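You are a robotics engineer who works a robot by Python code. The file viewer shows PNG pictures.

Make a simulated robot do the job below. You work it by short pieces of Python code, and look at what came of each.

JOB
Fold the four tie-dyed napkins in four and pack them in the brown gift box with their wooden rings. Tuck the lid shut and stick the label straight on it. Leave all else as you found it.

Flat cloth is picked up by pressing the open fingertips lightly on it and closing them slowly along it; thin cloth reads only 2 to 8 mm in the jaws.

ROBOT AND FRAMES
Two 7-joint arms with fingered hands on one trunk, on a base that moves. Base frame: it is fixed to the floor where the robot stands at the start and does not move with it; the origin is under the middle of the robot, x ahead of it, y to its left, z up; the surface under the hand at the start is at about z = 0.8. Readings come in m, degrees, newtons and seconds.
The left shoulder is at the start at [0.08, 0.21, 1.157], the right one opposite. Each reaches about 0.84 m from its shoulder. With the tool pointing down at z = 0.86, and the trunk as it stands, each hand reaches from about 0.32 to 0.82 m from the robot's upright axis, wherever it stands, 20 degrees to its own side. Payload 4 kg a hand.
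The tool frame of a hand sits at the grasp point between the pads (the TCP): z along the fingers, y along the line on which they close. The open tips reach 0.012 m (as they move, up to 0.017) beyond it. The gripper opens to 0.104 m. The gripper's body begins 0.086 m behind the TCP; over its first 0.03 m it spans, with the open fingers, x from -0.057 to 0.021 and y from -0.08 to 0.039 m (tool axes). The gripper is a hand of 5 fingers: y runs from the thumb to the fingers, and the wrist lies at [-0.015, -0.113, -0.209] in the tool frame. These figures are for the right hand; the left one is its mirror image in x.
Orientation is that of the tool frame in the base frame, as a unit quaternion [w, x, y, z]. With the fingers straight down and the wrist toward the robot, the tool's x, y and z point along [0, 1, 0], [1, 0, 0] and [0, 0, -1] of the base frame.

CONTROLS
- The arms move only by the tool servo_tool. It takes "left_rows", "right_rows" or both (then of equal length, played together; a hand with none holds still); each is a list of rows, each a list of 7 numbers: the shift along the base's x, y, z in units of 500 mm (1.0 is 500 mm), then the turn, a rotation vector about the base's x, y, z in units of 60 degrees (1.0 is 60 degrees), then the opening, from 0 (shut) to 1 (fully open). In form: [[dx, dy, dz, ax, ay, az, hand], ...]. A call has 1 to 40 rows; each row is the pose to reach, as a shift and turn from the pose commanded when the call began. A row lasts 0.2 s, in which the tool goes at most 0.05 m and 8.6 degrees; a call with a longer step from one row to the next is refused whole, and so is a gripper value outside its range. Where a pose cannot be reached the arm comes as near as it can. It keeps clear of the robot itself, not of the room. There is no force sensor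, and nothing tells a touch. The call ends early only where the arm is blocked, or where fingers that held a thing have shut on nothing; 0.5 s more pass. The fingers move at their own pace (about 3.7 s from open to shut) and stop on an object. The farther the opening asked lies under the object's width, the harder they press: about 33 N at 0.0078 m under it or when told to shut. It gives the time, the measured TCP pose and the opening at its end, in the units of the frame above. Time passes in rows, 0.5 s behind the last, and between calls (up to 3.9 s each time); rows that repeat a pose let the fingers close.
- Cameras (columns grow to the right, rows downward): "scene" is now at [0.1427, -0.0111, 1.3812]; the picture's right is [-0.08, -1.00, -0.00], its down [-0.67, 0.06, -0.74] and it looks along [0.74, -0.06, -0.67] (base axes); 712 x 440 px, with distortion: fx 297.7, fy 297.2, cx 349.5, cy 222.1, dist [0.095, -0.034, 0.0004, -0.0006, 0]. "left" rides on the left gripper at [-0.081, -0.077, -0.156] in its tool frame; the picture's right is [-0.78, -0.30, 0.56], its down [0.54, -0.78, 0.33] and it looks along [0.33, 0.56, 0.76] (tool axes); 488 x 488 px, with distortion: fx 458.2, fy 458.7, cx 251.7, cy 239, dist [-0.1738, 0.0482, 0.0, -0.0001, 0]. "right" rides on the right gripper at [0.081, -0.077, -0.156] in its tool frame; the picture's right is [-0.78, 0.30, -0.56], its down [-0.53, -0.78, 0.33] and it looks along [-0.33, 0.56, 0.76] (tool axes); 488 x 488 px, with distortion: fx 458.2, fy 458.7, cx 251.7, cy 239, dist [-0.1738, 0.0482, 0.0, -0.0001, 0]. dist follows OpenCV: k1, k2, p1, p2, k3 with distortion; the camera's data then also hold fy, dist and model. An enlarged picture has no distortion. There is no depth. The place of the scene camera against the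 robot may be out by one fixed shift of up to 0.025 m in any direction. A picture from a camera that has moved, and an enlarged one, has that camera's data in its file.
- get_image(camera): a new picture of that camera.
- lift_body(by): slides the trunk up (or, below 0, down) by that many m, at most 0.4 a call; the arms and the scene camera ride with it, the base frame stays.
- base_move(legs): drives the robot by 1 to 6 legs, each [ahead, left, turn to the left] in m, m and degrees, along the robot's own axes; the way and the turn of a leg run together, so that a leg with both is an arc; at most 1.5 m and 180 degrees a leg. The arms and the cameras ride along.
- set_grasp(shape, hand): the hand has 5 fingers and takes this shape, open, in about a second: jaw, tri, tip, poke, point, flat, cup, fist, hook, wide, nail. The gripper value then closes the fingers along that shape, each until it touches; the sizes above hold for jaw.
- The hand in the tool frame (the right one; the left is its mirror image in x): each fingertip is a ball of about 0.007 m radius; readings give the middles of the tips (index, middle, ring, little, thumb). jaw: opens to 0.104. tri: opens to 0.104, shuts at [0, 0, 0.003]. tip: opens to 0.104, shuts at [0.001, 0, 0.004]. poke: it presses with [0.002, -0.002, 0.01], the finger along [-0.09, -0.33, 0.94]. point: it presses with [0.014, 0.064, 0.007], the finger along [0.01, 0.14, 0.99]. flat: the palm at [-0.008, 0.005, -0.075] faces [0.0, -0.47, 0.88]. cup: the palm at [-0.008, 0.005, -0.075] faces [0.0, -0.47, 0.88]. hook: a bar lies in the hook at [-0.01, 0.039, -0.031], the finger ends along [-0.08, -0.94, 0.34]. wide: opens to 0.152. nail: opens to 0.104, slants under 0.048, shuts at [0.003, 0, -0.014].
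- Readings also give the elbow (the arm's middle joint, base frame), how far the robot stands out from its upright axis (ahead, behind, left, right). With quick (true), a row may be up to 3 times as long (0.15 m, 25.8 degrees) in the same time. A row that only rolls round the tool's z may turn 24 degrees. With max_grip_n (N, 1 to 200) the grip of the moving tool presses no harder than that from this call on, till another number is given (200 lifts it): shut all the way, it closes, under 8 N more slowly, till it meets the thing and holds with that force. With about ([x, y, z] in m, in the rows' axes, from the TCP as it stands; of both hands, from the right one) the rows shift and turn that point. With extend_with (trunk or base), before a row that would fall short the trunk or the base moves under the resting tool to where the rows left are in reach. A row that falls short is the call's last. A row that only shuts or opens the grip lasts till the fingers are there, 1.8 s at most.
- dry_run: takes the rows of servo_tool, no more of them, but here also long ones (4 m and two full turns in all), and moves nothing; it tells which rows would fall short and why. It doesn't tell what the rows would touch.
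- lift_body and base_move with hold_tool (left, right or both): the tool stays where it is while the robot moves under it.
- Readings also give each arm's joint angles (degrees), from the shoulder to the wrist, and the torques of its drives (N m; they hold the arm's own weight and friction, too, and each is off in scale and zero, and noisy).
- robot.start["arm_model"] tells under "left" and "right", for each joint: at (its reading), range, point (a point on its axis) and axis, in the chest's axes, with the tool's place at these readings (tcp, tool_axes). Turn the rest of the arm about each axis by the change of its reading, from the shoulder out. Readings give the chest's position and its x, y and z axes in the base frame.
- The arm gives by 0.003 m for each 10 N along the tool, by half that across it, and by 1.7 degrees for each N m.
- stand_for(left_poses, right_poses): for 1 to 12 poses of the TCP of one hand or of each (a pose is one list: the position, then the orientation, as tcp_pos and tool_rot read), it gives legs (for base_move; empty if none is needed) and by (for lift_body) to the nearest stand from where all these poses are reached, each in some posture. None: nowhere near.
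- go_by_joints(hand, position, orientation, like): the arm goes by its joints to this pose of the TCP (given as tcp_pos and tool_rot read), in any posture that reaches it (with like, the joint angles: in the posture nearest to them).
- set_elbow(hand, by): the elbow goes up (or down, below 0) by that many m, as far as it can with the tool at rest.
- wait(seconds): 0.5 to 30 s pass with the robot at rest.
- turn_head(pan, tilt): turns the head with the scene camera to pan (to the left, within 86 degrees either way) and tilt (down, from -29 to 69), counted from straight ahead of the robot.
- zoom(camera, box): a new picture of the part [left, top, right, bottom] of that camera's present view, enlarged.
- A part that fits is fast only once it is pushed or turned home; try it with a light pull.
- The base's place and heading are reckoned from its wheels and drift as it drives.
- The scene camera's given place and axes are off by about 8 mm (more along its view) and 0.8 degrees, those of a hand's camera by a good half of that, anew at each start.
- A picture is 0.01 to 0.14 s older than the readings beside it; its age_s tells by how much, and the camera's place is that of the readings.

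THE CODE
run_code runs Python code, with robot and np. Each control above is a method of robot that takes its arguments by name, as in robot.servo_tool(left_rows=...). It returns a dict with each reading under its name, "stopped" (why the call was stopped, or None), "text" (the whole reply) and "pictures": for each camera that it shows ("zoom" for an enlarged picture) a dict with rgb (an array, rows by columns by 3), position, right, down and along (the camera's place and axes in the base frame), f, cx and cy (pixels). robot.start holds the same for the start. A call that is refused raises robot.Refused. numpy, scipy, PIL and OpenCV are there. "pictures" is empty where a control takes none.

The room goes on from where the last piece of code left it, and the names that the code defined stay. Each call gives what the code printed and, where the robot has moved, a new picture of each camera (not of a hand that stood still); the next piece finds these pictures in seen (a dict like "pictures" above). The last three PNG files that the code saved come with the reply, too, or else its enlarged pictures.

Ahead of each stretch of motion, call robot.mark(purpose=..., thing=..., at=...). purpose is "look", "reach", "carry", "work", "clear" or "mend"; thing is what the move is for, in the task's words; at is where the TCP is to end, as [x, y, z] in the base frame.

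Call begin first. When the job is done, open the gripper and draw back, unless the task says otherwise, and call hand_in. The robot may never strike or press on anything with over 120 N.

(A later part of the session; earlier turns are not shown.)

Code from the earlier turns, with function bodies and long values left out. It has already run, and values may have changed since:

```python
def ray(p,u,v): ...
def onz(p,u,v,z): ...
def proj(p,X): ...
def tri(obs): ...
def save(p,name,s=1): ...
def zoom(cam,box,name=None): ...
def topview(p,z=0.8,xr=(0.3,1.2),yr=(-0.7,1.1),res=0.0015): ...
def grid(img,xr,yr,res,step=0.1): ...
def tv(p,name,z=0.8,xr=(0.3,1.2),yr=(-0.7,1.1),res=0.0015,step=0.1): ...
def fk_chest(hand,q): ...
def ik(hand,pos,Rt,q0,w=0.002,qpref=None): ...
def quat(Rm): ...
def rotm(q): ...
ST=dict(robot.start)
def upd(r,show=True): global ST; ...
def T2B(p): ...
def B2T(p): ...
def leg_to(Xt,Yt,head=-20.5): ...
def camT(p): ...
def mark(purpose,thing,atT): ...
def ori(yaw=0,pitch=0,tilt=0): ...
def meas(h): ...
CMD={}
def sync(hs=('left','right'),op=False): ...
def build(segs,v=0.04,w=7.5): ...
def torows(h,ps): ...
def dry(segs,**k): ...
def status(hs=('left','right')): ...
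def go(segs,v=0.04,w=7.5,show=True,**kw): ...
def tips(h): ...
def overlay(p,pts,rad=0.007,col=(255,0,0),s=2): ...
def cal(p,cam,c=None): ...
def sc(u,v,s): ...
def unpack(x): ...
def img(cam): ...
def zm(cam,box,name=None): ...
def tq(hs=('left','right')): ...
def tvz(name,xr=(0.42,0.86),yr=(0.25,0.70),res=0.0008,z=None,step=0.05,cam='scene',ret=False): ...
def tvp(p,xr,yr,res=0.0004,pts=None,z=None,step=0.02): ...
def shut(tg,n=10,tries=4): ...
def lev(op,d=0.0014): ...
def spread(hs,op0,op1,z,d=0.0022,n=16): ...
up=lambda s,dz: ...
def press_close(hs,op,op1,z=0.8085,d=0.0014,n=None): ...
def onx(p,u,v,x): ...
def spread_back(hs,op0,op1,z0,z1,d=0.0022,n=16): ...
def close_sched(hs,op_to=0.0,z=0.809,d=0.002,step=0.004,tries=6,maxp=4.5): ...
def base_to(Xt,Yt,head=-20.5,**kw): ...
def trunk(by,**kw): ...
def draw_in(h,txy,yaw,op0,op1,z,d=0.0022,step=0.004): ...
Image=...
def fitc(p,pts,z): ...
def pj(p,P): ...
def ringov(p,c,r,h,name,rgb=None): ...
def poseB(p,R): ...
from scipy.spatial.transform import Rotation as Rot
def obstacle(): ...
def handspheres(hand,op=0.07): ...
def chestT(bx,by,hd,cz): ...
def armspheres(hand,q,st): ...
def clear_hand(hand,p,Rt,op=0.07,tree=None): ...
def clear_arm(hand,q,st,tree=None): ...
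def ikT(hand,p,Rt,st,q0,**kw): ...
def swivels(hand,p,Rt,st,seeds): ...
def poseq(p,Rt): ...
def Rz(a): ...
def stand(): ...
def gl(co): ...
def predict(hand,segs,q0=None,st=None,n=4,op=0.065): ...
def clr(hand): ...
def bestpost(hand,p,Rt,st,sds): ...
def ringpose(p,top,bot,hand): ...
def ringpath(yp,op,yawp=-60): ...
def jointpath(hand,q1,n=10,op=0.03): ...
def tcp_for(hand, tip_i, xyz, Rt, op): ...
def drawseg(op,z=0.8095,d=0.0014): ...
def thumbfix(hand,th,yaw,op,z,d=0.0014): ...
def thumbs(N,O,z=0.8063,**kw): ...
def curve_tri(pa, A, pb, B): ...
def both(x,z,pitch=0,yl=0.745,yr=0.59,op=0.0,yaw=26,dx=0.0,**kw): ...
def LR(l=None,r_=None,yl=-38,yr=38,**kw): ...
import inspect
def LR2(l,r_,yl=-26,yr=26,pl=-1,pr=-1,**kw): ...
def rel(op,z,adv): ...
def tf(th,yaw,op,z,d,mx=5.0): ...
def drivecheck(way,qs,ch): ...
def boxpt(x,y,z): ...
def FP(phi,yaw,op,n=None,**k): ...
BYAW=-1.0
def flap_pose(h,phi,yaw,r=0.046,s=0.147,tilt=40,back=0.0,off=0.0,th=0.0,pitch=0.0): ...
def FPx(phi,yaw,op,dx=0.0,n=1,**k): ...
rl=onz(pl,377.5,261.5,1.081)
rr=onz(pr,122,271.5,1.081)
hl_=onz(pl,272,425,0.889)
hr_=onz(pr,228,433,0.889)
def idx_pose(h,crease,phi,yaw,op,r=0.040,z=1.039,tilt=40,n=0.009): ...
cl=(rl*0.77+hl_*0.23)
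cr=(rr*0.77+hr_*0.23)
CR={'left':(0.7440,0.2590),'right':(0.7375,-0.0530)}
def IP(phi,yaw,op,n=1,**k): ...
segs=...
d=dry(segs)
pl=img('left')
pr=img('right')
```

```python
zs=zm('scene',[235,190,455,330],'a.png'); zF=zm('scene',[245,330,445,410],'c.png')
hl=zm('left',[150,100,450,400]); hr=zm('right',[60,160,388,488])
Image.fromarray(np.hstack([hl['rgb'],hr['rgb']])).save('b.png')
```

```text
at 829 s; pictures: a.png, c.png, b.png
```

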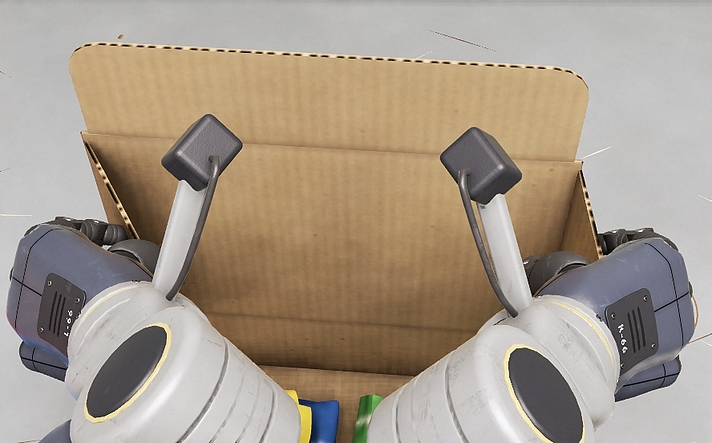

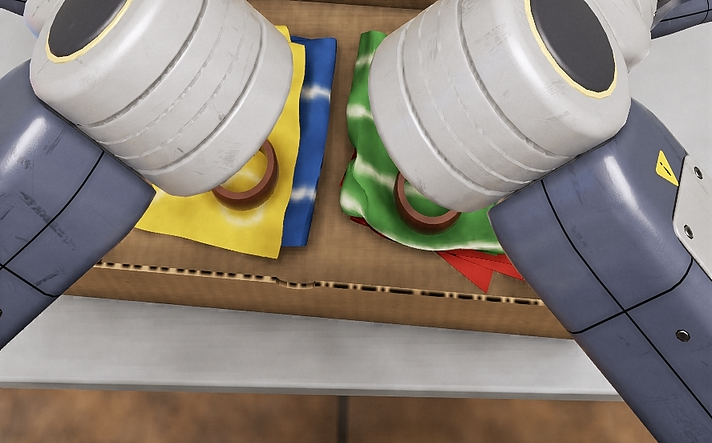

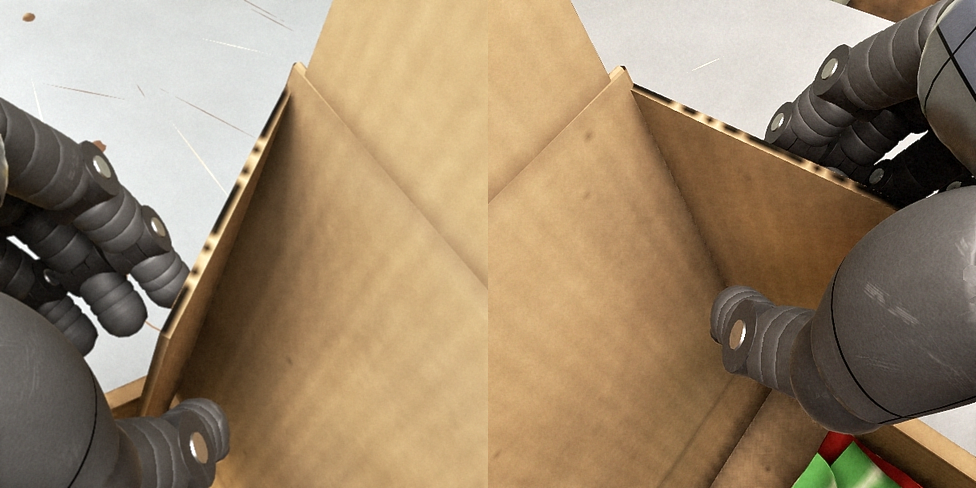

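```python
L=tri([(hl,297,64),(zs,82,132)]); Rr=tri([(hr,622-488,67),(zs,582,161)]); print(L,Rr)
print('L flap corner',np.round(onz(hl,163,335,1.053),4),'root',np.round(onz(hl,289,90,1.081),4))
print('R edge pts',np.round(onz(hr,632-488,87,1.081),4),np.round(onz(hr,890-488,205,1.056),4))
print('front top',np.round(onz(zF,98,264,0.889),4),np.round(onz(zF,540,302,0.889),4),'notch',np.round(onz(zF,296,283,0.889),4))
print('front bot',np.round(onz(zF,63,294,0.8012),4),np.round(onz(zF,572,338,0.8012),4))
print('hinge',np.round(onz(zs,240,313,0.889),4),np.round(onz(zs,470,328,0.889),4))
print(np.round(tips('left'),4),np.round(tips('right'),4))
```

```text
(array([0.7635, 0.28  , 1.079 ]), [0.0004, 0.0004]) (array([ 0.7431, -0.0384,  1.0779]), [0.0, 0.0])
L flap corner [0.695  0.2358 1.053 ] root [0.7527 0.2707 1.081 ]
R edge pts [ 0.7337 -0.0324  1.081 ] [ 0.6649 -0.0453  1.056 ]
front top [0.5346 0.2472 0.889 ] [0.5169 0.0015 0.889 ] notch [0.5256 0.1358 0.889 ]
front bot [0.5372 0.2864 0.8012] [ 0.5148 -0.0281  0.8012]
hinge [0.7362 0.1956 0.889 ] [0.7244 0.018  0.889 ]
[[0.7107 0.2551 1.0404]
 [0.699  0.2586 1.0289]
 [0.6844 0.2621 1.0213]
 [0.6647 0.2686 1.0204]
 [0.6957 0.2167 1.0367]] [[ 0.7055 -0.0485  1.04  ]
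 [ 0.6922 -0.0502  1.0294]
 [ 0.6766 -0.0502  1.0216]
 [ 0.6607 -0.0642  1.0211]
 [ 0.6908 -0.0085  1.0363]]
at 829 s; pictures: none, as the robot has not moved
```

```python
def at_idx(h,xy,yaw,op,z=1.039,tilt=40):
    sg=1 if h=='left' else -1; Rm=ori(BYAW+sg*yaw,0,-sg*tilt)
    return np.array([xy[0],xy[1],z])-Rm@np.array([-sg*0.006,op/2+0.0065,0.0035]),Rm,op
mark('work','side flaps: steady the left edge',[0.73,0.27,1.038])
segs=[dict(left=at_idx('left',(0.714,0.274),76,0.036),n=2),dict(left=at_idx('left',(0.722,0.292),74,0.046),n=2),dict(left=at_idx('left',(0.738,0.300),72,0.05),n=2)]
d=dry(segs)
if 'every row' in d['text']: r=go(segs)
pl=img('left'); pr=img('right')
Image.fromarray(np.hstack([pl['rgb'],pr['rgb']])).resize((1464,732)).save('a.png')
zs=zm('scene',[235,190,455,330],'b.png')
```

```text
6 rows: every row is in reach
left fingertips at the last pose, as now bent (base frame): [[0.789, 0.014, 1.039], [0.779, 0.022, 1.028], [0.767, 0.031, 1.02], [0.753, 0.046, 1.019], [0.759, -0.015, 1.035]]
t 830.8 6 rows
  left T [0.7214 0.2725 1.0382] err [0.0001 0.     0.0004] rot err [-0.1  0.1  0. ] open 0.0509 q [52.5, 18.2, -87.6, 114.6, -29.4, -92.7, 115.7] elb [0.355 0.4   1.05 ]
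at 831 s; pictures: scene, left, a.png, b.png
```

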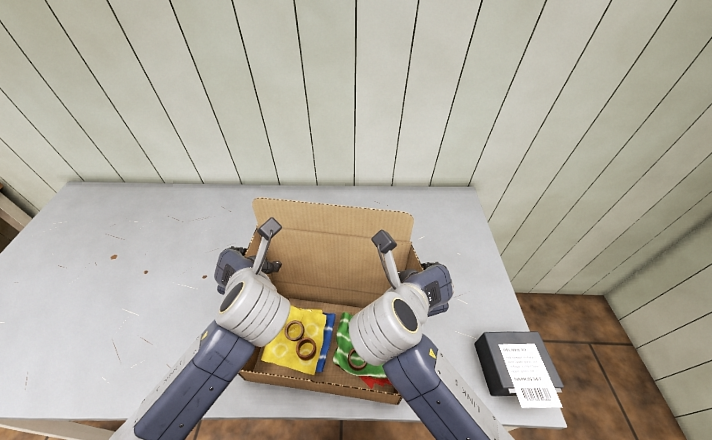

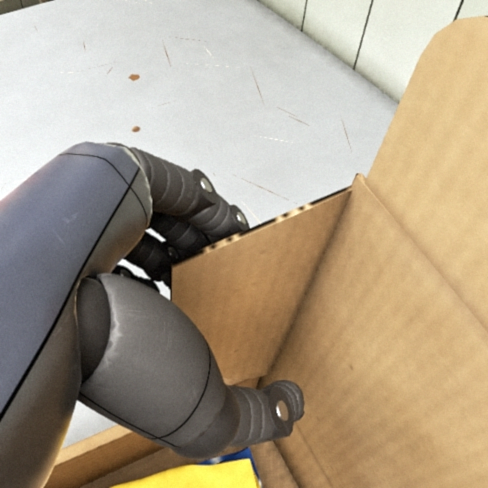

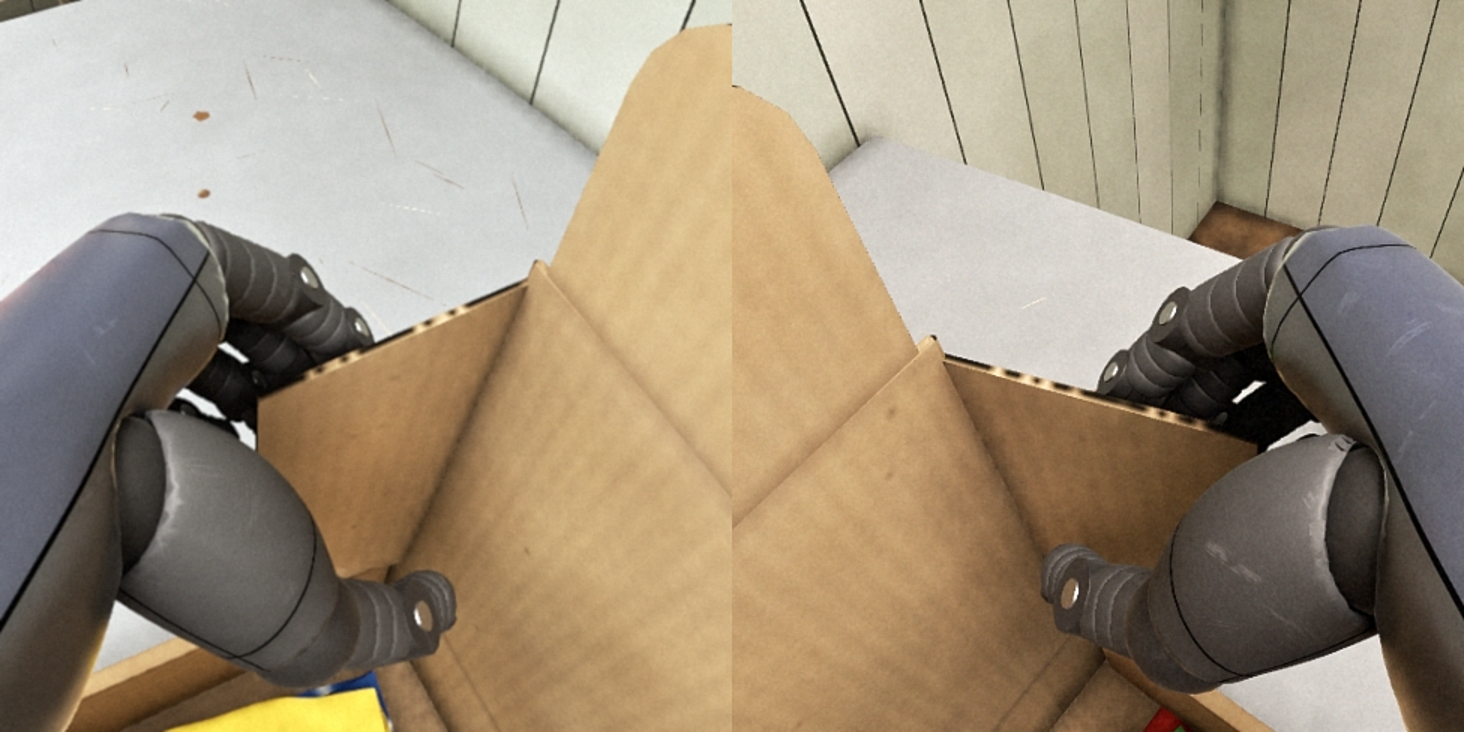

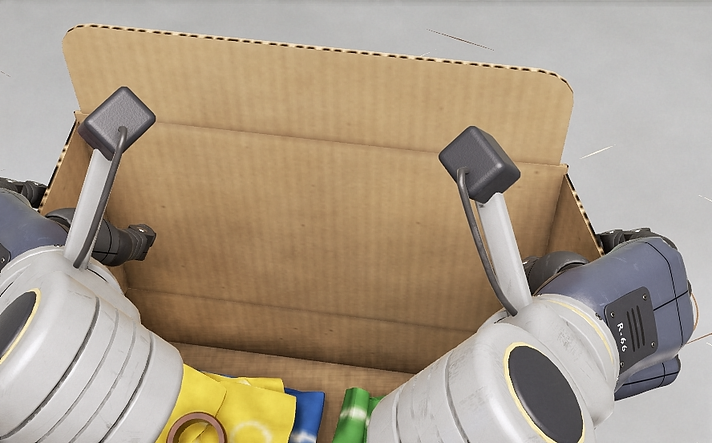

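```python
hl=zm('left',[150,130,450,430]); hr=zm('right',[60,160,388,488]); zF=zm('scene',[230,330,430,410],'c.png')
Image.fromarray(np.hstack([hl['rgb'],hr['rgb']])).save('b.png')
print('L crease top',tri([(pl,359,174),(zs,76,112)])); print('R crease top',tri([(pr,133.5,224),(zs,567,165)]))
print('L flap corner',np.round(onz(pl,172,265,1.053),4),'root',np.round(onz(pl,351,188,1.079),4))
print('R flap',np.round(onz(pr,141.5,238,1.079),4),np.round(onz(pr,350,296,1.053),4))
print(np.round(tips('left'),4),np.round(tips('right'),4),ST['left_fingertips'],ST['right_fingertips'])
```

```text
L crease top (array([0.7838, 0.289 , 1.0746]), [0.0001, 0.0001])
R crease top (array([ 0.7397, -0.0285,  1.0776]), [0.0, 0.0])
L flap corner [0.7018 0.3046 1.053 ] root [0.7712 0.2825 1.079 ]
R flap [ 0.7317 -0.0241  1.079 ] [ 0.662 -0.052  1.053]
[[0.739  0.3016 1.0393]
 [0.7271 0.3052 1.0282]
 [0.7119 0.3103 1.021 ]
 [0.695  0.3179 1.0206]
 [0.7124 0.2404 1.0365]] [[ 0.7051 -0.0456  1.0386]
 [ 0.6925 -0.0492  1.0281]
 [ 0.6781 -0.054   1.0201]
 [ 0.6596 -0.0601  1.0206]
 [ 0.6907 -0.0079  1.0355]] [[-0.0063, 0.0333, 0.0037], [0.0104, 0.0328, 0.0043], [0.0273, 0.0327, -0.0005], [0.0417, 0.0344, -0.012], [-0.0004, -0.0332, 0.0026]] [[0.006, 0.0194, 0.0042], [-0.0108, 0.02, 0.0039], [-0.0275, 0.0213, 0.0003], [-0.042, 0.0231, -0.0125], [-0.0001, -0.0206, 0.003]]
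at 831 s; pictures: c.png, b.png
```

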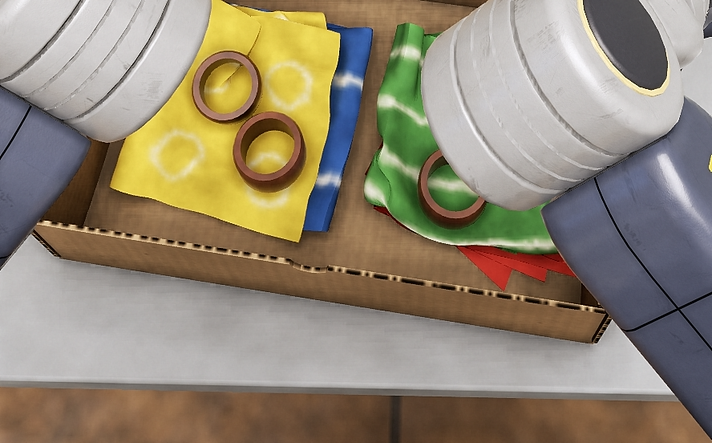

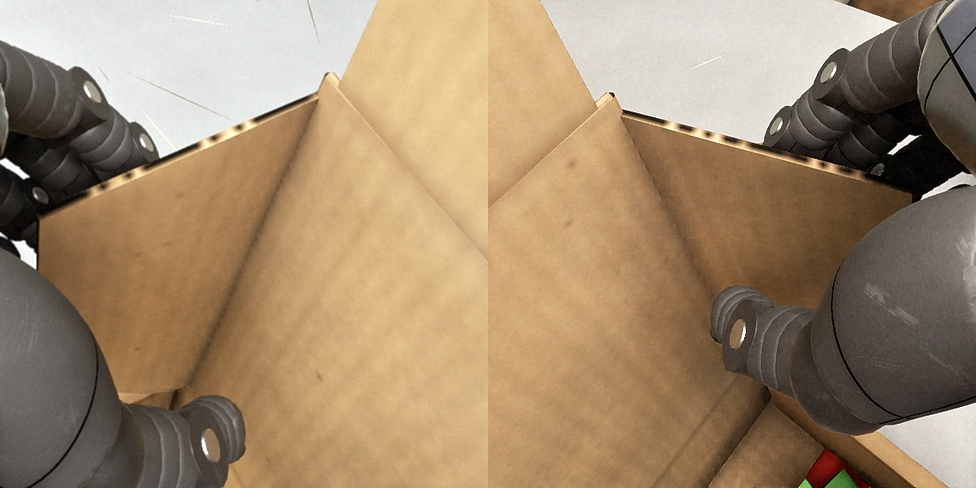

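```python
mark('mend','gift box: square it again by its side flaps',[0.703,0.254,1.037])
segs=[dict(left=at_idx('left',(0.7385,0.3005),72,op),right=at_idx('right',(0.7055,-0.0455),74,min(op,0.027)),n=1) for op in (0.044,0.038,0.032,0.026,0.020,0.014,0.008,0.002)]
segs.append(dict(left=(None,None,0.002),right=(None,None,0.002),n=1))
def P2(l,r_,yl,yr,op=0.002,z=1.0375,**k): return dict(left=([l[0],l[1],z],ori(BYAW+yl,0,-40),op),right=([r_[0],r_[1],z],ori(BYAW-yr,0,40),op),**k)
print(np.round(segs[-2]['left'][0],4),np.round(segs[-2]['right'][0],4))
segs+=[P2((0.716,0.272),(0.698,-0.046),75,82,n=4),P2((0.704,0.2535),(0.704,-0.050),76,86,n=4)]
d=dry(segs)
if 'every row' in d['text']: r=go(segs,max_grip_n=15)
print(ST['left_fingertips'],ST['right_fingertips'])
pl=img('left'); pr=img('right')
Image.fromarray(np.hstack([pl['rgb'],pr['rgb']])).resize((1464,732)).save('a.png')
zs=zm('scene',[235,190,455,330],'b.png'); zF=zm('scene',[245,330,445,410],'c.png')
```

```text
[0.7296 0.2956 1.0378] [ 0.6969 -0.04    1.0378]
17 rows: every row is in reach
left fingertips at the last pose, as now bent (base frame): [[0.773, 0.014, 1.038], [0.762, 0.021, 1.027], [0.75, 0.03, 1.02], [0.735, 0.042, 1.02], [0.73, -0.037, 1.035]]
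right fingertips at the last pose, as now bent (base frame): [[0.642, -0.314, 1.038], [0.63, -0.31, 1.028], [0.615, -0.307, 1.02], [0.596, -0.303, 1.019], [0.65, -0.274, 1.035]]
t 834.6 17 rows
  left T [0.7039 0.2552 1.0383] err [-0.0001  0.0017  0.0008] rot err [ 0.2 -0.1  0.4] open 0.012 q [42.8, 16.7, -84.5, 113.9, -35.0, -100.2, 121.2] elb [0.363 0.386 1.048]
  right T [ 0.7034 -0.0514  1.0384] err [-0.0006 -0.0014  0.0009] rot err [-0.3  0.1  0. ] open 0.0118 q [19.3, 16.0, -62.0, 108.2, -41.1, -108.9, 126.7] elb [ 0.38  -0.147  1.045]
[[-0.0063, 0.0141, 0.0037], [0.0109, 0.0114, 0.0037], [0.0273, 0.0166, -0.001], [0.0434, 0.0111, -0.0117], [-0.0023, -0.002, -0.0018]] [[0.006, 0.009, 0.0029], [-0.0116, 0.0116, 0.0029], [-0.028, 0.0175, 0.0004], [-0.0414, 0.0204, -0.0115], [0.001, -0.0027, -0.0016]]
at 835 s; pictures: scene, right, left, a.png, b.png, c.png
```

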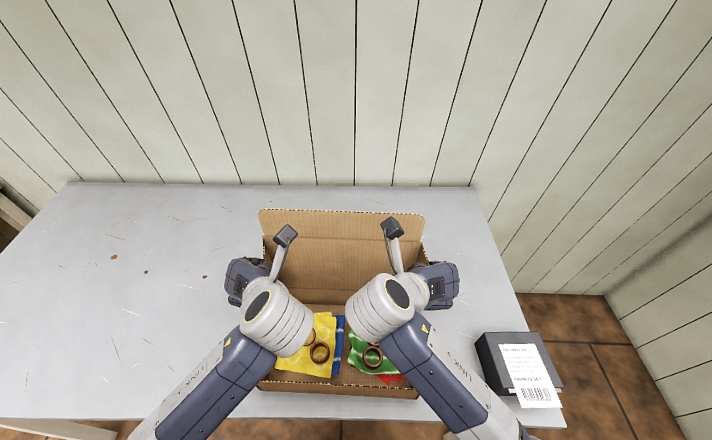

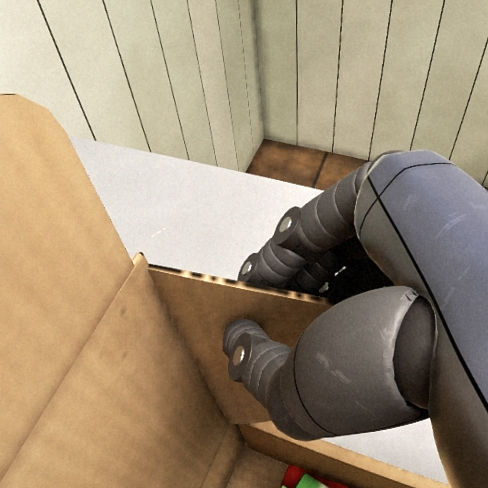

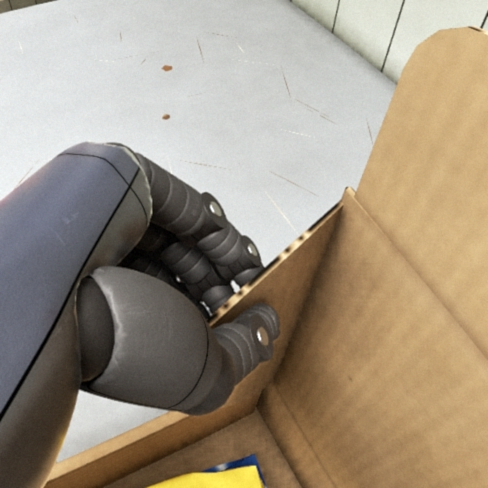

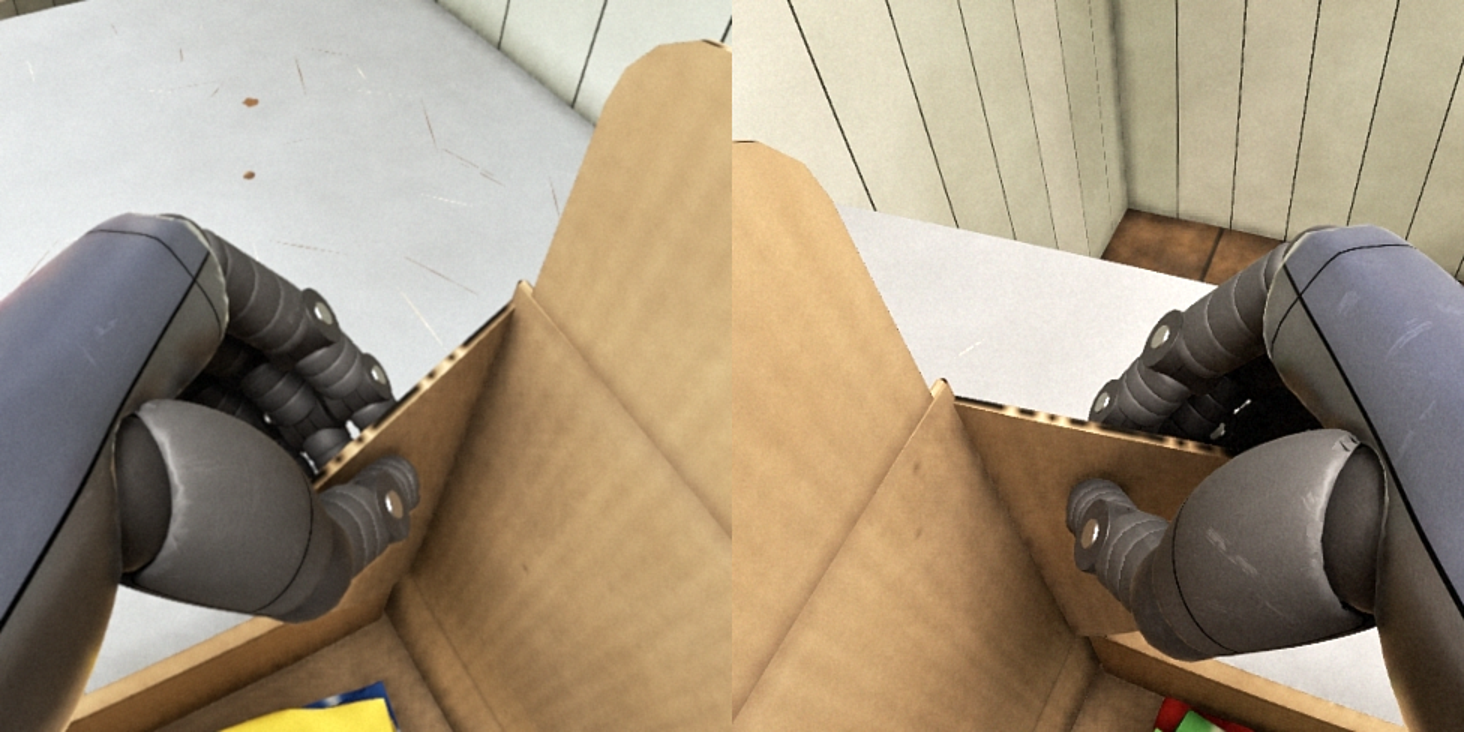

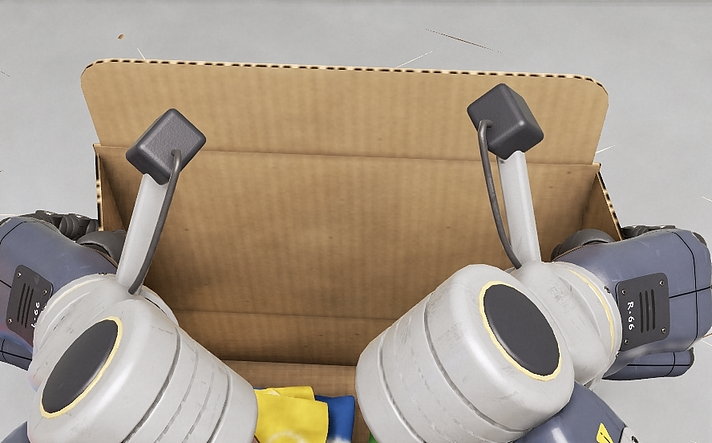

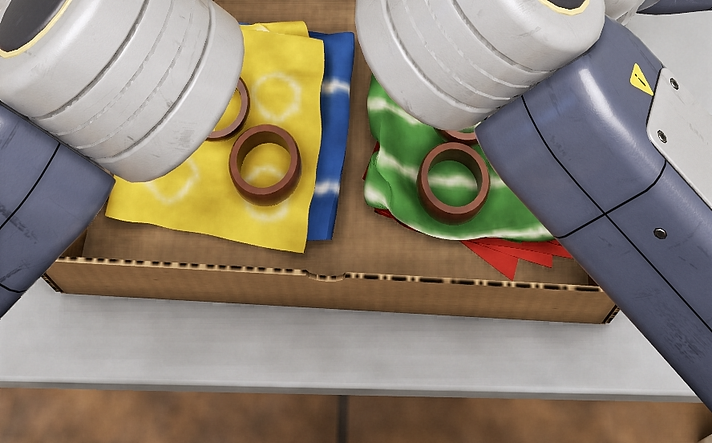

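```python
def flapang(p,u0,u1,z0=1.080,z1=1.060):
    a=onz(p,*u0,z0); b=onz(p,*u1,z1); return a,b
print('L crease top',tri([(pl,349,188),(zs,94,145)])); print('R crease top',tri([(pr,140,253),(zs,600,165)]))
print('L',np.round(onz(pl,343,205,1.080),4),np.round(onz(pl,211,324,1.055),4))
print('R',np.round(onz(pr,149,266,1.080),4),np.round(onz(pr,330,302,1.057),4))
print('hingeL',np.round(onz(pl,258,405,0.889),4),'hingeR',np.round(onz(pr,236,424,0.889),4))
for nm,uv,z in (('FL bot',(61,292),0.8012),('FR bot',(606,324),0.8012)): print(nm,np.round(onz(zF,*uv,z),4))
print(np.round(tips('left'),4),np.round(tips('right'),4))
```

```text
L crease top (array([0.7563, 0.2722, 1.0744]), [0.0002, 0.0002])
R crease top (array([ 0.7406, -0.0492,  1.0767]), [0.0, 0.0])
L [0.7437 0.2627 1.08  ] [0.6827 0.2544 1.055 ]
R [ 0.733  -0.0437  1.08  ] [ 0.6743 -0.0622  1.057 ]
hingeL [0.7201 0.2549 0.889 ] hingeR [ 0.722  -0.0435  0.889 ]
FL bot [0.5381 0.2881 0.8012]
FR bot [ 0.5222 -0.0495  0.8012]
[[0.7144 0.267  1.0396]
 [0.701  0.2677 1.0285]
 [0.6873 0.2767 1.0215]
 [0.6673 0.2763 1.0194]
 [0.704  0.2531 1.0412]] [[ 0.7103 -0.0601  1.0401]
 [ 0.6969 -0.0634  1.0288]
 [ 0.6831 -0.0701  1.0202]
 [ 0.6654 -0.074   1.0207]
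 [ 0.703  -0.0487  1.0403]]
at 835 s; pictures: none, as the robot has not moved
```

```python
mark('work','side flaps: fold both past square',[0.705,-0.044,1.0375])
segs=[P2((0.705,0.240),(0.7045,-0.044),72,86,n=5)]
d=dry(segs)
if 'every row' in d['text']: r=go(segs,max_grip_n=22)
print(ST['left_fingertips'],ST['right_fingertips'])
pl=img('left'); pr=img('right')
Image.fromarray(np.hstack([pl['rgb'],pr['rgb']])).resize((1464,732)).save('a.png')
zs=zm('scene',[235,190,455,330],'b.png'); zF=zm('scene',[245,330,445,410],'c.png')
```

```text
5 rows: every row is in reach
left fingertips at the last pose, as now bent (base frame): [[0.758, -0.016, 1.038], [0.746, -0.009, 1.028], [0.738, 0.004, 1.021], [0.72, 0.012, 1.019], [0.744, -0.025, 1.04]]
right fingertips at the last pose, as now bent (base frame): [[0.648, -0.298, 1.039], [0.635, -0.297, 1.028], [0.619, -0.297, 1.02], [0.6, -0.295, 1.02], [0.645, -0.285, 1.039]]
t 836.1 5 rows
  left T [0.7052 0.2446 1.0385] err [0.0002 0.0046 0.001 ] rot err [ 0.2 -0.1  1.2] open 0.0082 q [43.5, 17.2, -86.1, 114.2, -33.8, -98.6, 120.2] elb [0.364 0.388 1.049]
  right T [ 0.704  -0.0475  1.0383] err [-0.0005 -0.0035  0.0008] rot err [-0.3  0.1 -0.5] open 0.0076 q [17.6, 17.0, -61.6, 107.3, -40.6, -110.2, 127.9] elb [ 0.386 -0.146  1.046]
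[[-0.0062, 0.0152, 0.004], [0.0105, 0.0105, 0.0044], [0.0259, 0.0141, -0.0015], [0.043, 0.0101, -0.0127], [-0.004, -0.0012, 0.0001]] [[0.0063, 0.0109, 0.0036], [-0.0106, 0.0103, 0.003], [-0.0265, 0.0122, -0.0017], [-0.0415, 0.0131, -0.0118], [0.0029, -0.0018, 0.0004]]
at 836 s; pictures: scene, right, left, a.png, b.png, c.png
```

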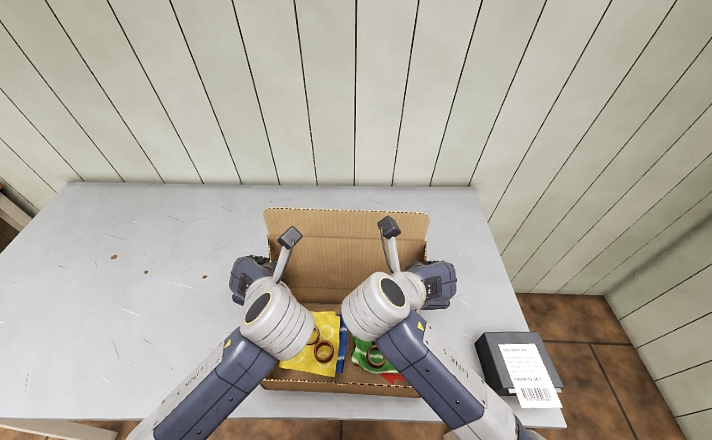

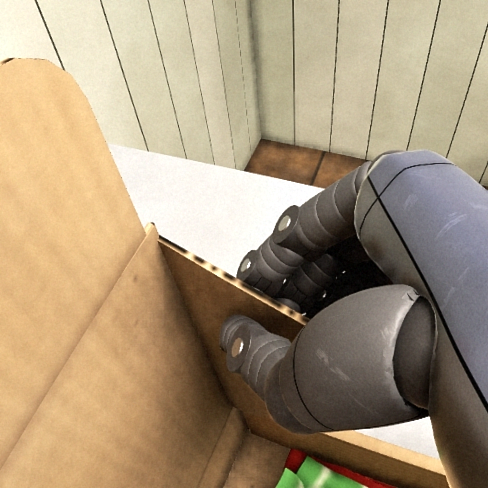

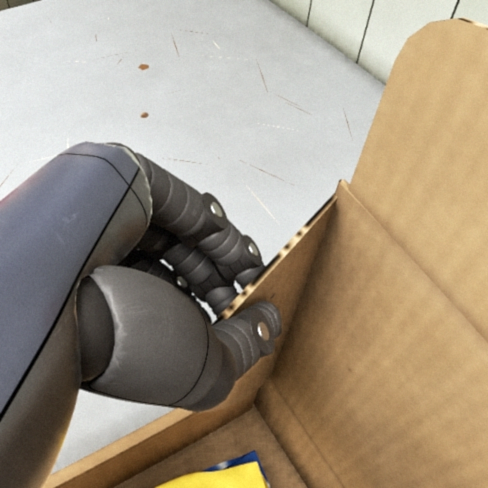

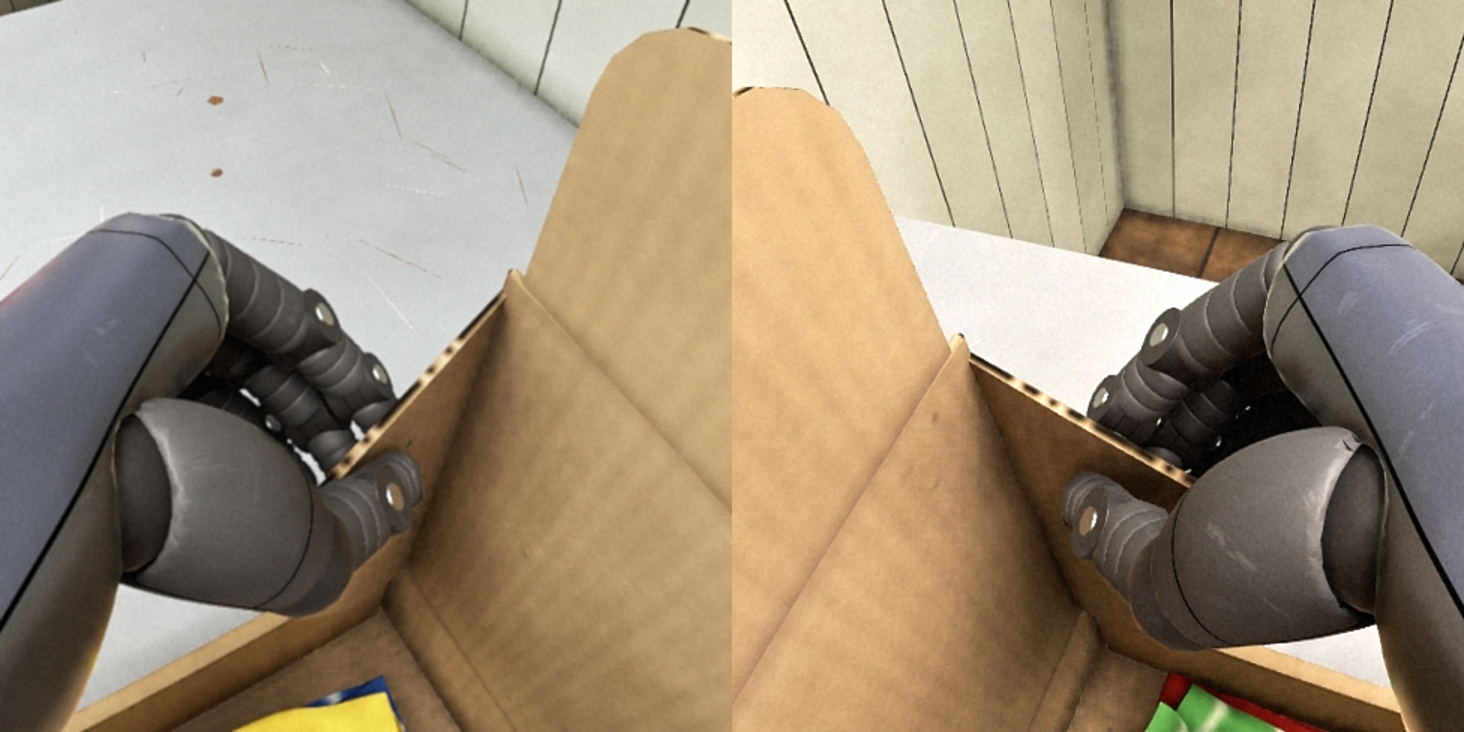

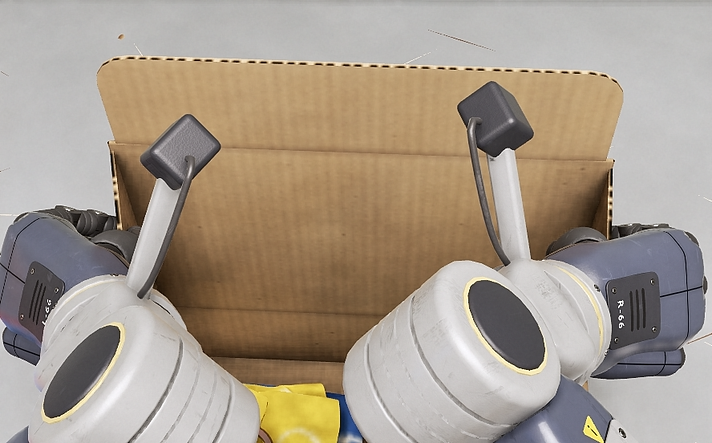

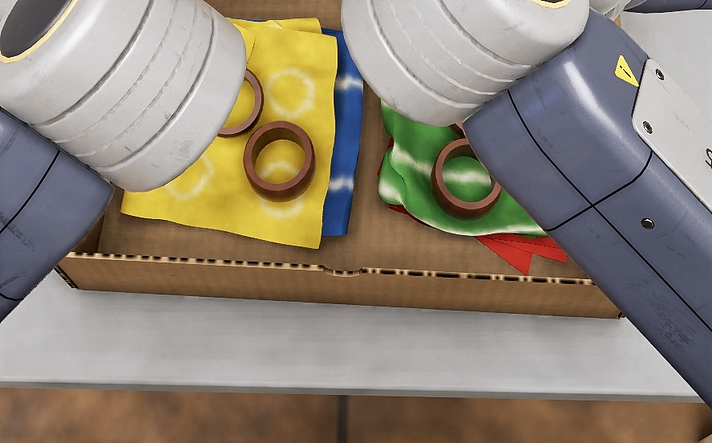

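```python
FL=onz(zF,76,289,0.8012); FR=onz(zF,620,319,0.8012); print(FL,FR,np.linalg.norm(FL-FR))
print('L',np.round(onz(pl,337,196,1.080),4),np.round(onz(pl,224,315,1.056),4))
print('R',np.round(onz(pr,159,242,1.080),4),np.round(onz(pr,305,322,1.057),4))
dv=(FL-FR)/np.linalg.norm(FL-FR); fw=np.array([dv[1],-dv[0],0]); print('yaw',np.degrees(np.arctan2(fw[1],fw[0])))
Hc=(FL+FR)/2+fw*0.202; Hc[2]=0.889; print('hinge',Hc)
def arc(th,Hc,dv,P0,lag=0.0):
    s={}
    for h in ('left','right'):
        Rr=Rot.from_rotvec(-np.radians(th)*dv).as_matrix(); Rl=Rot.from_rotvec(-np.radians(th-lag)*dv).as_matrix()
        s[h]=(Hc+Rr@(P0[h][0]-Hc),Rl@P0[h][1],P0[h][2])
    return s
P0={h:[np.array(CMD[h][0]),CMD[h][1].copy(),CMD[h][2]] for h in ('left','right')}
for st1 in ((0.233,0.105,0.1,1.336),(0.12,0.105,0.1,1.336),(0.08,0.105,0.1,1.336),(0.10,0.105,0.1,1.28)):
    print(st1)
    for h in ('left','right'):
        q=np.array(ST[h+'_joint angles'],float)
        for th in (0,15,30,45,58):
            s=arc(th,Hc,dv,P0)[h]; q,e1,e2=ikT(h,s[0],s[1],st1,q)
            S,pts=armspheres(h,q,st1)
            if th in (0,30,58): print('  ',h,th,np.round(s[0],3),np.round(q),round(e1,4),'elbow',np.round(pts[3],3),'wrist',np.round(pts[5],3))
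```

```text
[0.5399 0.2791 0.8012] [ 0.5251 -0.0585  0.8012] 0.33791658747868963
L [0.7465 0.2547 1.08  ] [0.6898 0.2452 1.056 ]
R [ 0.7348 -0.05    1.08  ] [ 0.6811 -0.0475  1.057 ]
yaw -2.5111149578694842
hinge [0.7343 0.1014 0.889 ]
(0.233, 0.105, 0.1, 1.336)
   left 0 [0.705 0.24  1.038] [ 43.  17. -86. 114. -33. -98. 120.] 0.0 elbow [0.367 0.391 1.049] wrist [0.53  0.18  1.188]
   left 30 [0.636 0.243 1.   ] [  65.   30. -145.  106.  -57. -104.  170.] 0.0031 elbow [0.372 0.469 1.083] wrist [0.416 0.173 1.056]
   left 58 [0.596 0.245 0.938] [  62.   16. -145.   79.  -71. -113.  170.] 0.0237 elbow [0.35  0.408 1.052] wrist [0.397 0.128 0.951]
   right 0 [ 0.704 -0.044  1.038] [  18.   17.  -61.  107.  -40. -109.  128.] 0.0 elbow [ 0.385 -0.144  1.047] wrist [0.553 0.062 1.188]
   right 30 [ 0.633 -0.041  1.006] [  0. -22. -39. 102. -90. -75. 167.] 0.0 elbow [ 0.189 -0.116  1.064] wrist [0.427 0.067 1.058]
   right 58 [ 0.59  -0.039  0.948] [-24. -19. -29.  91. -90. -91. 170.] 0.0138 elbow [ 0.215 -0.159  1.058] wrist [0.389 0.079 0.999]
(0.12, 0.105, 0.1, 1.336)
   left 0 [0.705 0.24  1.038] [ 24.  37. -68.  93. -16. -92. 126.] 0.0 elbow [0.354 0.404 1.092] wrist [0.53  0.18  1.188]
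   left 30 [0.636 0.243 1.   ] [  54.   30. -119.   94.  -53.  -84.  170.] 0.0 elbow [0.28  0.455 1.081] wrist [0.408 0.186 1.044]
   left 58 [0.596 0.245 0.938] [  94.   12. -145.   82.  -82.  -75.  170.] 0.0109 elbow [0.185 0.394 1.046] wrist [0.373 0.171 0.972]
   right 0 [ 0.704 -0.044  1.038] [   9.   35.  -51.   85.  -26. -101.  132.] 0.0 elbow [ 0.359 -0.143  1.084] wrist [0.553 0.062 1.188]
   right 30 [ 0.633 -0.041  1.006] [ 20.   1. -57.  90. -74. -76. 161.] 0.0 elbow [ 0.191 -0.118  1.036] wrist [0.427 0.067 1.058]
   right 58 [ 0.59  -0.039  0.948] [ 16. -11. -49.  85. -90. -68. 170.] 0.0104 elbow [ 0.133 -0.1    1.044] wrist [0.382 0.064 1.002]
(0.08, 0.105, 0.1, 1.336)
   left 0 [0.705 0.24  1.038] [ 20.  42. -64.  84. -12. -88. 127.] 0.0 elbow [0.34  0.399 1.109] wrist [0.53  0.18  1.188]
   left 30 [0.636 0.243 1.   ] [  48.   27. -105.   88.  -54.  -77.  167.] 0.0 elbow [0.241 0.434 1.071] wrist [0.408 0.186 1.044]
   left 58 [0.596 0.245 0.938] [ 105.    6. -144.   79.  -86.  -62.  170.] 0.0097 elbow [0.138 0.36  1.039] wrist [0.369 0.179 0.977]
   right 0 [ 0.704 -0.044  1.038] [  6.  41. -48.  76. -23. -97. 132.] 0.0 elbow [ 0.345 -0.137  1.1  ] wrist [0.553 0.062 1.188]
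   right 30 [ 0.633 -0.041  1.006] [ 20.  13. -63.  84. -64. -80. 163.] 0.0 elbow [ 0.209 -0.139  1.042] wrist [0.427 0.067 1.058]
   right 58 [ 0.59  -0.039  0.948] [-105.    3.   70.   78.  -85.  -71.  170.] 0.0105 elbow [ 0.143 -0.102  1.036] wrist [0.385 0.071 0.998]
(0.1, 0.105, 0.1, 1.28)
   left 0 [0.705 0.24  1.038] [ 19.  45. -61.  93. -10. -97. 122.] 0.0 elbow [0.37  0.402 1.062] wrist [0.53  0.18  1.188]
   left 30 [0.636 0.243 1.   ] [  50.   31. -108.  101.  -49.  -84.  159.] 0.0 elbow [0.27  0.452 1.027] wrist [0.408 0.186 1.044]
   left 58 [0.596 0.245 0.938] [  99.   11. -145.   88.  -86.  -71.  170.] 0.008 elbow [0.158 0.387 0.989] wrist [0.368 0.176 0.95 ]
   right 0 [ 0.704 -0.044  1.038] [   6.   43.  -46.   85.  -23. -106.  126.] 0.0 elbow [ 0.374 -0.138  1.052] wrist [0.553 0.062 1.188]
   right 30 [ 0.633 -0.041  1.006] [ 21.  10. -63.  96. -65. -84. 153.] 0.0 elbow [ 0.219 -0.136  0.984] wrist [0.427 0.067 1.058]
   right 58 [ 0.59  -0.039  0.948] [ 13.  -6. -49.  88. -90. -72. 170.] 0.008 elbow [ 0.135 -0.108  0.984] wrist [0.378 0.068 0.974]
at 836 s; pictures: none, as the robot has not moved
```

```python
def trypath(st1,lagmax=0,thmax=60,verbose=False):
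    worst=0; out={}
    for h in ('left','right'):
        q=np.array(ST[h+'_joint angles'],float); s0=stand(); s=arc(0,Hc,dv,P0)[h]
        for t in np.linspace(0,1,5)[1:]:
            stt=tuple(np.array(s0)+(np.array(st1)-np.array(s0))*t); q,e1,e2=ikT(h,s[0],s[1],stt,q); worst=max(worst,e1)
        qs=[q.copy()]
        for th in np.linspace(0,thmax,7)[1:]:
            s=arc(th,Hc,dv,P0,lag=lagmax*th/thmax)[h]; q,e1,e2=ikT(h,s[0],s[1],st1,q); worst=max(worst,e1); qs.append(q.copy())
        out[h]=np.array(qs)
    return worst,out
for X in (0.10,0.04,-0.02):
    for ch in (1.25,1.18,1.11,1.04):
        for lag in (0,10):
            w,o=trypath((X,0.105,0.1,ch),lag)
            print(X,ch,lag,round(w,4),'L',np.round(o['left'][0]).astype(int),np.round(o['left'][-1]).astype(int),'R',np.round(o['right'][0]).astype(int),np.round(o['right'][-1]).astype(int))
```

```text
0.1 1.25 0 0.0078 L [  17   48  -58   94   -9 -101  119] [  99   12 -145   90  -88  -72  170] R [   6   47  -45   86  -21 -110  124] [ -7  -5 -32  91 -90 -75 170]
0.1 1.25 10 0.0042 L [  17   48  -58   94   -9 -101  119] [  99   13 -145   92  -84  -70  170] R [   6   47  -45   86  -21 -110  124] [ 12  -6 -48  92 -90 -72 170]
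0.1 1.18 0 0.0047 L [  14   57  -51   95   -4 -109  114] [  95   13 -141   98  -90  -72  170] R [  -7   50  -25   87  -33 -113  109] [-85  -4  41  97 -90 -81 170]
0.1 1.18 10 0.0011 L [  14   57  -51   95   -4 -109  114] [ 101   14 -145  100  -87  -69  170] R [  -7   50  -25   87  -33 -113  109] [-33  -3  -8  98 -90 -77 170]
0.1 1.11 0 0.0014 L [  -4   58  -23   93  -22 -113   93] [-98 -15  51 105 -90 -72 170] R [ -19   58   -7   86  -46 -113   94] [-105   -2   62  103  -95  -78  170]
0.1 1.11 10 0.0 L [  -4   58  -23   93  -22 -113   93] [  3 -11 -33 110 -95 -51 160] R [ -19   58   -7   86  -46 -113   94] [-19   0 -22 108 -88 -77 159]
0.1 1.04 0 0.0 L [ -18   67   -5   88  -37 -113   77] [-17  -5 -16 114 -97 -54 161] R [ -25   70    1   81  -55 -113   85] [-26   4 -15 111 -94 -75 159]
0.1 1.04 10 0.0 L [ -18   67   -5   88  -37 -113   77] [-17  -3 -17 120 -81 -58 141] R [ -25   70    1   81  -55 -113   85] [-28   8 -15 115 -84 -80 144]
0.04 1.25 0 0.0072 L [ 13  55 -55  80  -5 -93 120] [  67    4 -101   84  -90  -58  170] R [   2   54  -42   71  -18 -101  126] [-71   5  41  84 -90 -65 170]
0.04 1.25 10 0.0037 L [ 13  55 -55  80  -5 -93 120] [  83    3 -114   85  -90  -55  170] R [   2   54  -42   71  -18 -101  126] [-78   6  49  84 -90 -65 170]
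0.04 1.18 0 0.0043 L [  11   62  -50   81   -1 -100  115] [ 59   7 -95  91 -90 -61 170] R [   1   61  -38   72  -17 -108  119] [-25   6 -10  89 -90 -71 170]
0.04 1.18 10 0.0008 L [  11   62  -50   81   -1 -100  115] [  68    5 -102   92  -90  -57  170] R [   1   61  -38   72  -17 -108  119] [-41   6   7  90 -90 -69 170]
0.04 1.11 0 0.0013 L [   9   71  -45   79    2 -106  110] [ 49  10 -86  97 -90 -61 170] R [  -8   67  -22   70  -29 -110  106] [ -3  10 -35  94 -90 -74 170]
0.04 1.11 10 0.0 L [   9   71  -45   79    2 -106  110] [  46   32 -101  102  -64  -82  166] R [  -8   67  -22   70  -29 -110  106] [  5  12 -46  98 -80 -78 160]
0.04 1.04 0 0.0 L [   0   77  -31   74   -7 -110   98] [ 38  15 -75 104 -83 -63 162] R [ -15   76  -10   65  -40 -110   96] [ -6  15 -32 101 -87 -74 161]
0.04 1.04 10 0.0 L [   0   77  -31   74   -7 -110   98] [ 31  17 -68 110 -69 -66 144] R [ -15   76  -10   65  -40 -110   96] [ -9  18 -30 106 -76 -79 146]
-0.02 1.25 0 0.0071 L [  8  62 -53  63  -2 -83 120] [ -5  10 -23  75 -90 -50 170] R [ -2  62 -40  52 -15 -91 127] [-42  13  19  75 -90 -58 170]
-0.02 1.25 10 0.0037 L [  8  62 -53  63  -2 -83 120] [-10   9 -16  75 -90 -48 170] R [ -2  62 -40  52 -15 -91 127] [-45  14  21  74 -90 -59 170]
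-0.02 1.18 0 0.0044 L [  7  69 -49  64   1 -90 114] [  5  11 -34  82 -90 -52 170] R [ -3  69 -38  53 -14 -97 121] [-30  14   3  80 -90 -63 170]
-0.02 1.18 10 0.0009 L [  7  69 -49  64   1 -90 114] [  0  10 -28  82 -90 -51 170] R [ -3  69 -38  53 -14 -97 121] [-34  15   7  79 -90 -63 170]
-0.02 1.11 0 0.0016 L [  5  77 -45  62   4 -95 110] [  9  14 -39  87 -90 -54 170] R [  -5   77  -32   51  -16 -101  115] [-20  18 -11  84 -90 -66 170]
-0.02 1.11 10 0.0 L [  5  77 -45  62   4 -95 110] [ 34  33 -83  91 -63 -73 166] R [  -5   77  -32   51  -16 -101  115] [ 15  29 -61  87 -65 -84 165]
-0.02 1.04 0 0.0 L [  3  86 -41  56   5 -98 105] [ 32  39 -82  93 -65 -76 170] R [ -11   84  -19   45  -27 -101  106] [  5  28 -46  90 -77 -78 165]
-0.02 1.04 10 0.0 L [  3  86 -41  56   5 -98 105] [ 31  39 -77  99 -54 -77 155] R [ -11   84  -19   45  -27 -101  106] [  3  30 -42  94 -67 -81 151]
at 836 s; pictures: none, as the robot has not moved
```

```python
from scipy.spatial import cKDTree
def lidcloud(th,Hc,dv,psi=0.0):
    fw=np.array([dv[1],-dv[0],0]); up_=np.array([0,0,1.0]); a=np.radians(th); e=up_*np.cos(a)-fw*np.sin(a); b=np.radians(th+psi); e2=up_*np.cos(b)-fw*np.sin(b)
    P=[Hc+e*s+dv*v for s in np.arange(0,0.198,0.006) for v in np.arange(-0.155,0.156,0.006)]
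    P+=[Hc+e*0.197+e2*s+dv*v for s in np.arange(0,0.077,0.006) for v in np.arange(-0.15,0.151,0.006)]
    return np.array(P)
for lag in (0,8,12,16,20):
    T=cKDTree(lidcloud(56,Hc,dv)); o=[]
    for h in ('left','right'):
        s=arc(60,Hc,dv,P0,lag)[h]; o.append(round(clear_hand(h,s[0],s[1],0.008,tree=T)[0],3))
    print(lag,o)
for X,ch in ((0.06,1.15),(0.03,1.15),(0.03,1.12),(0.0,1.13)):
    w,o=trypath((X,0.105,0.1,ch),12)
    print(X,ch,round(w,4)); print(np.round(o['left'][[0,3,5,6]]).astype(int).tolist()); print(np.round(o['right'][[0,3,5,6]]).astype(int).tolist())
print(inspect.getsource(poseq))
LP=[];RP=[]
for th in (0,20,40,60):
    s=arc(th,Hc,dv,P0,lag=12*th/60); 
    for h,Lst in (('left',LP),('right',RP)):
        a=poseq(s[h][0],s[h][1]); Lst.append(list(a['position'])+list(a['orientation']) if isinstance(a,dict) else list(a[0])+list(a[1]))
print(robot.stand_for(left_poses=LP,right_poses=RP)['text'])
```

```text
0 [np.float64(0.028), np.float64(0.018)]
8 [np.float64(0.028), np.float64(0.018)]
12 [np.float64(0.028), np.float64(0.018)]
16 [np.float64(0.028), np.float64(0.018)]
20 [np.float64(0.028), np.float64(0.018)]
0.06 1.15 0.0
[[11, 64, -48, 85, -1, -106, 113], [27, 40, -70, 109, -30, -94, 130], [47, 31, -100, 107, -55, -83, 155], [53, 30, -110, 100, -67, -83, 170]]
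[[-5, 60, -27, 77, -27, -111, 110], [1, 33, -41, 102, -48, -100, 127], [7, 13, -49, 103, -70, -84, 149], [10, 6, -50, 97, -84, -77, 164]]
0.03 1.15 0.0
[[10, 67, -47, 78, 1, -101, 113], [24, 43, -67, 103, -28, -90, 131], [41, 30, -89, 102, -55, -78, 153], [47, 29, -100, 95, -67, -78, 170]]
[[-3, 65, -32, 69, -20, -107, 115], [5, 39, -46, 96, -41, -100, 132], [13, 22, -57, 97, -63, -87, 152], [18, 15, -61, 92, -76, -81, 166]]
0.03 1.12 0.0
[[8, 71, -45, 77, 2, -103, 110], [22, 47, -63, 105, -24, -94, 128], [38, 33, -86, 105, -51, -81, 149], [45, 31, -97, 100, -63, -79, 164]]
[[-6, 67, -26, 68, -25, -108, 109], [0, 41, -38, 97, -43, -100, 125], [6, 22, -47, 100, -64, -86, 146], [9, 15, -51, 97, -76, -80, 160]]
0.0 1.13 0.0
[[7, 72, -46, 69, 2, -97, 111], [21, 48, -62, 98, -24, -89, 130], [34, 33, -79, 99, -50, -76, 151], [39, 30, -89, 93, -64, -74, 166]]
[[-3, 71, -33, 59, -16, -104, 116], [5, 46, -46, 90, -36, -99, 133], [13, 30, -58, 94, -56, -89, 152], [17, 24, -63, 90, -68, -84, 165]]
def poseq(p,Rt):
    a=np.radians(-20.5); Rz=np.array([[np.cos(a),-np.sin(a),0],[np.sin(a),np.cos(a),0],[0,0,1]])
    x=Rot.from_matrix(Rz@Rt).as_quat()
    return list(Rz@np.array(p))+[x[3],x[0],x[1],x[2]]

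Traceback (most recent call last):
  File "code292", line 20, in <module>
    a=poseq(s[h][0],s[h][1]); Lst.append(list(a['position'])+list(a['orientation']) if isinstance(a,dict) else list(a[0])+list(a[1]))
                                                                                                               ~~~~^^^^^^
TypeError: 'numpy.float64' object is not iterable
at 836 s; pictures: none, as the robot has not moved
```

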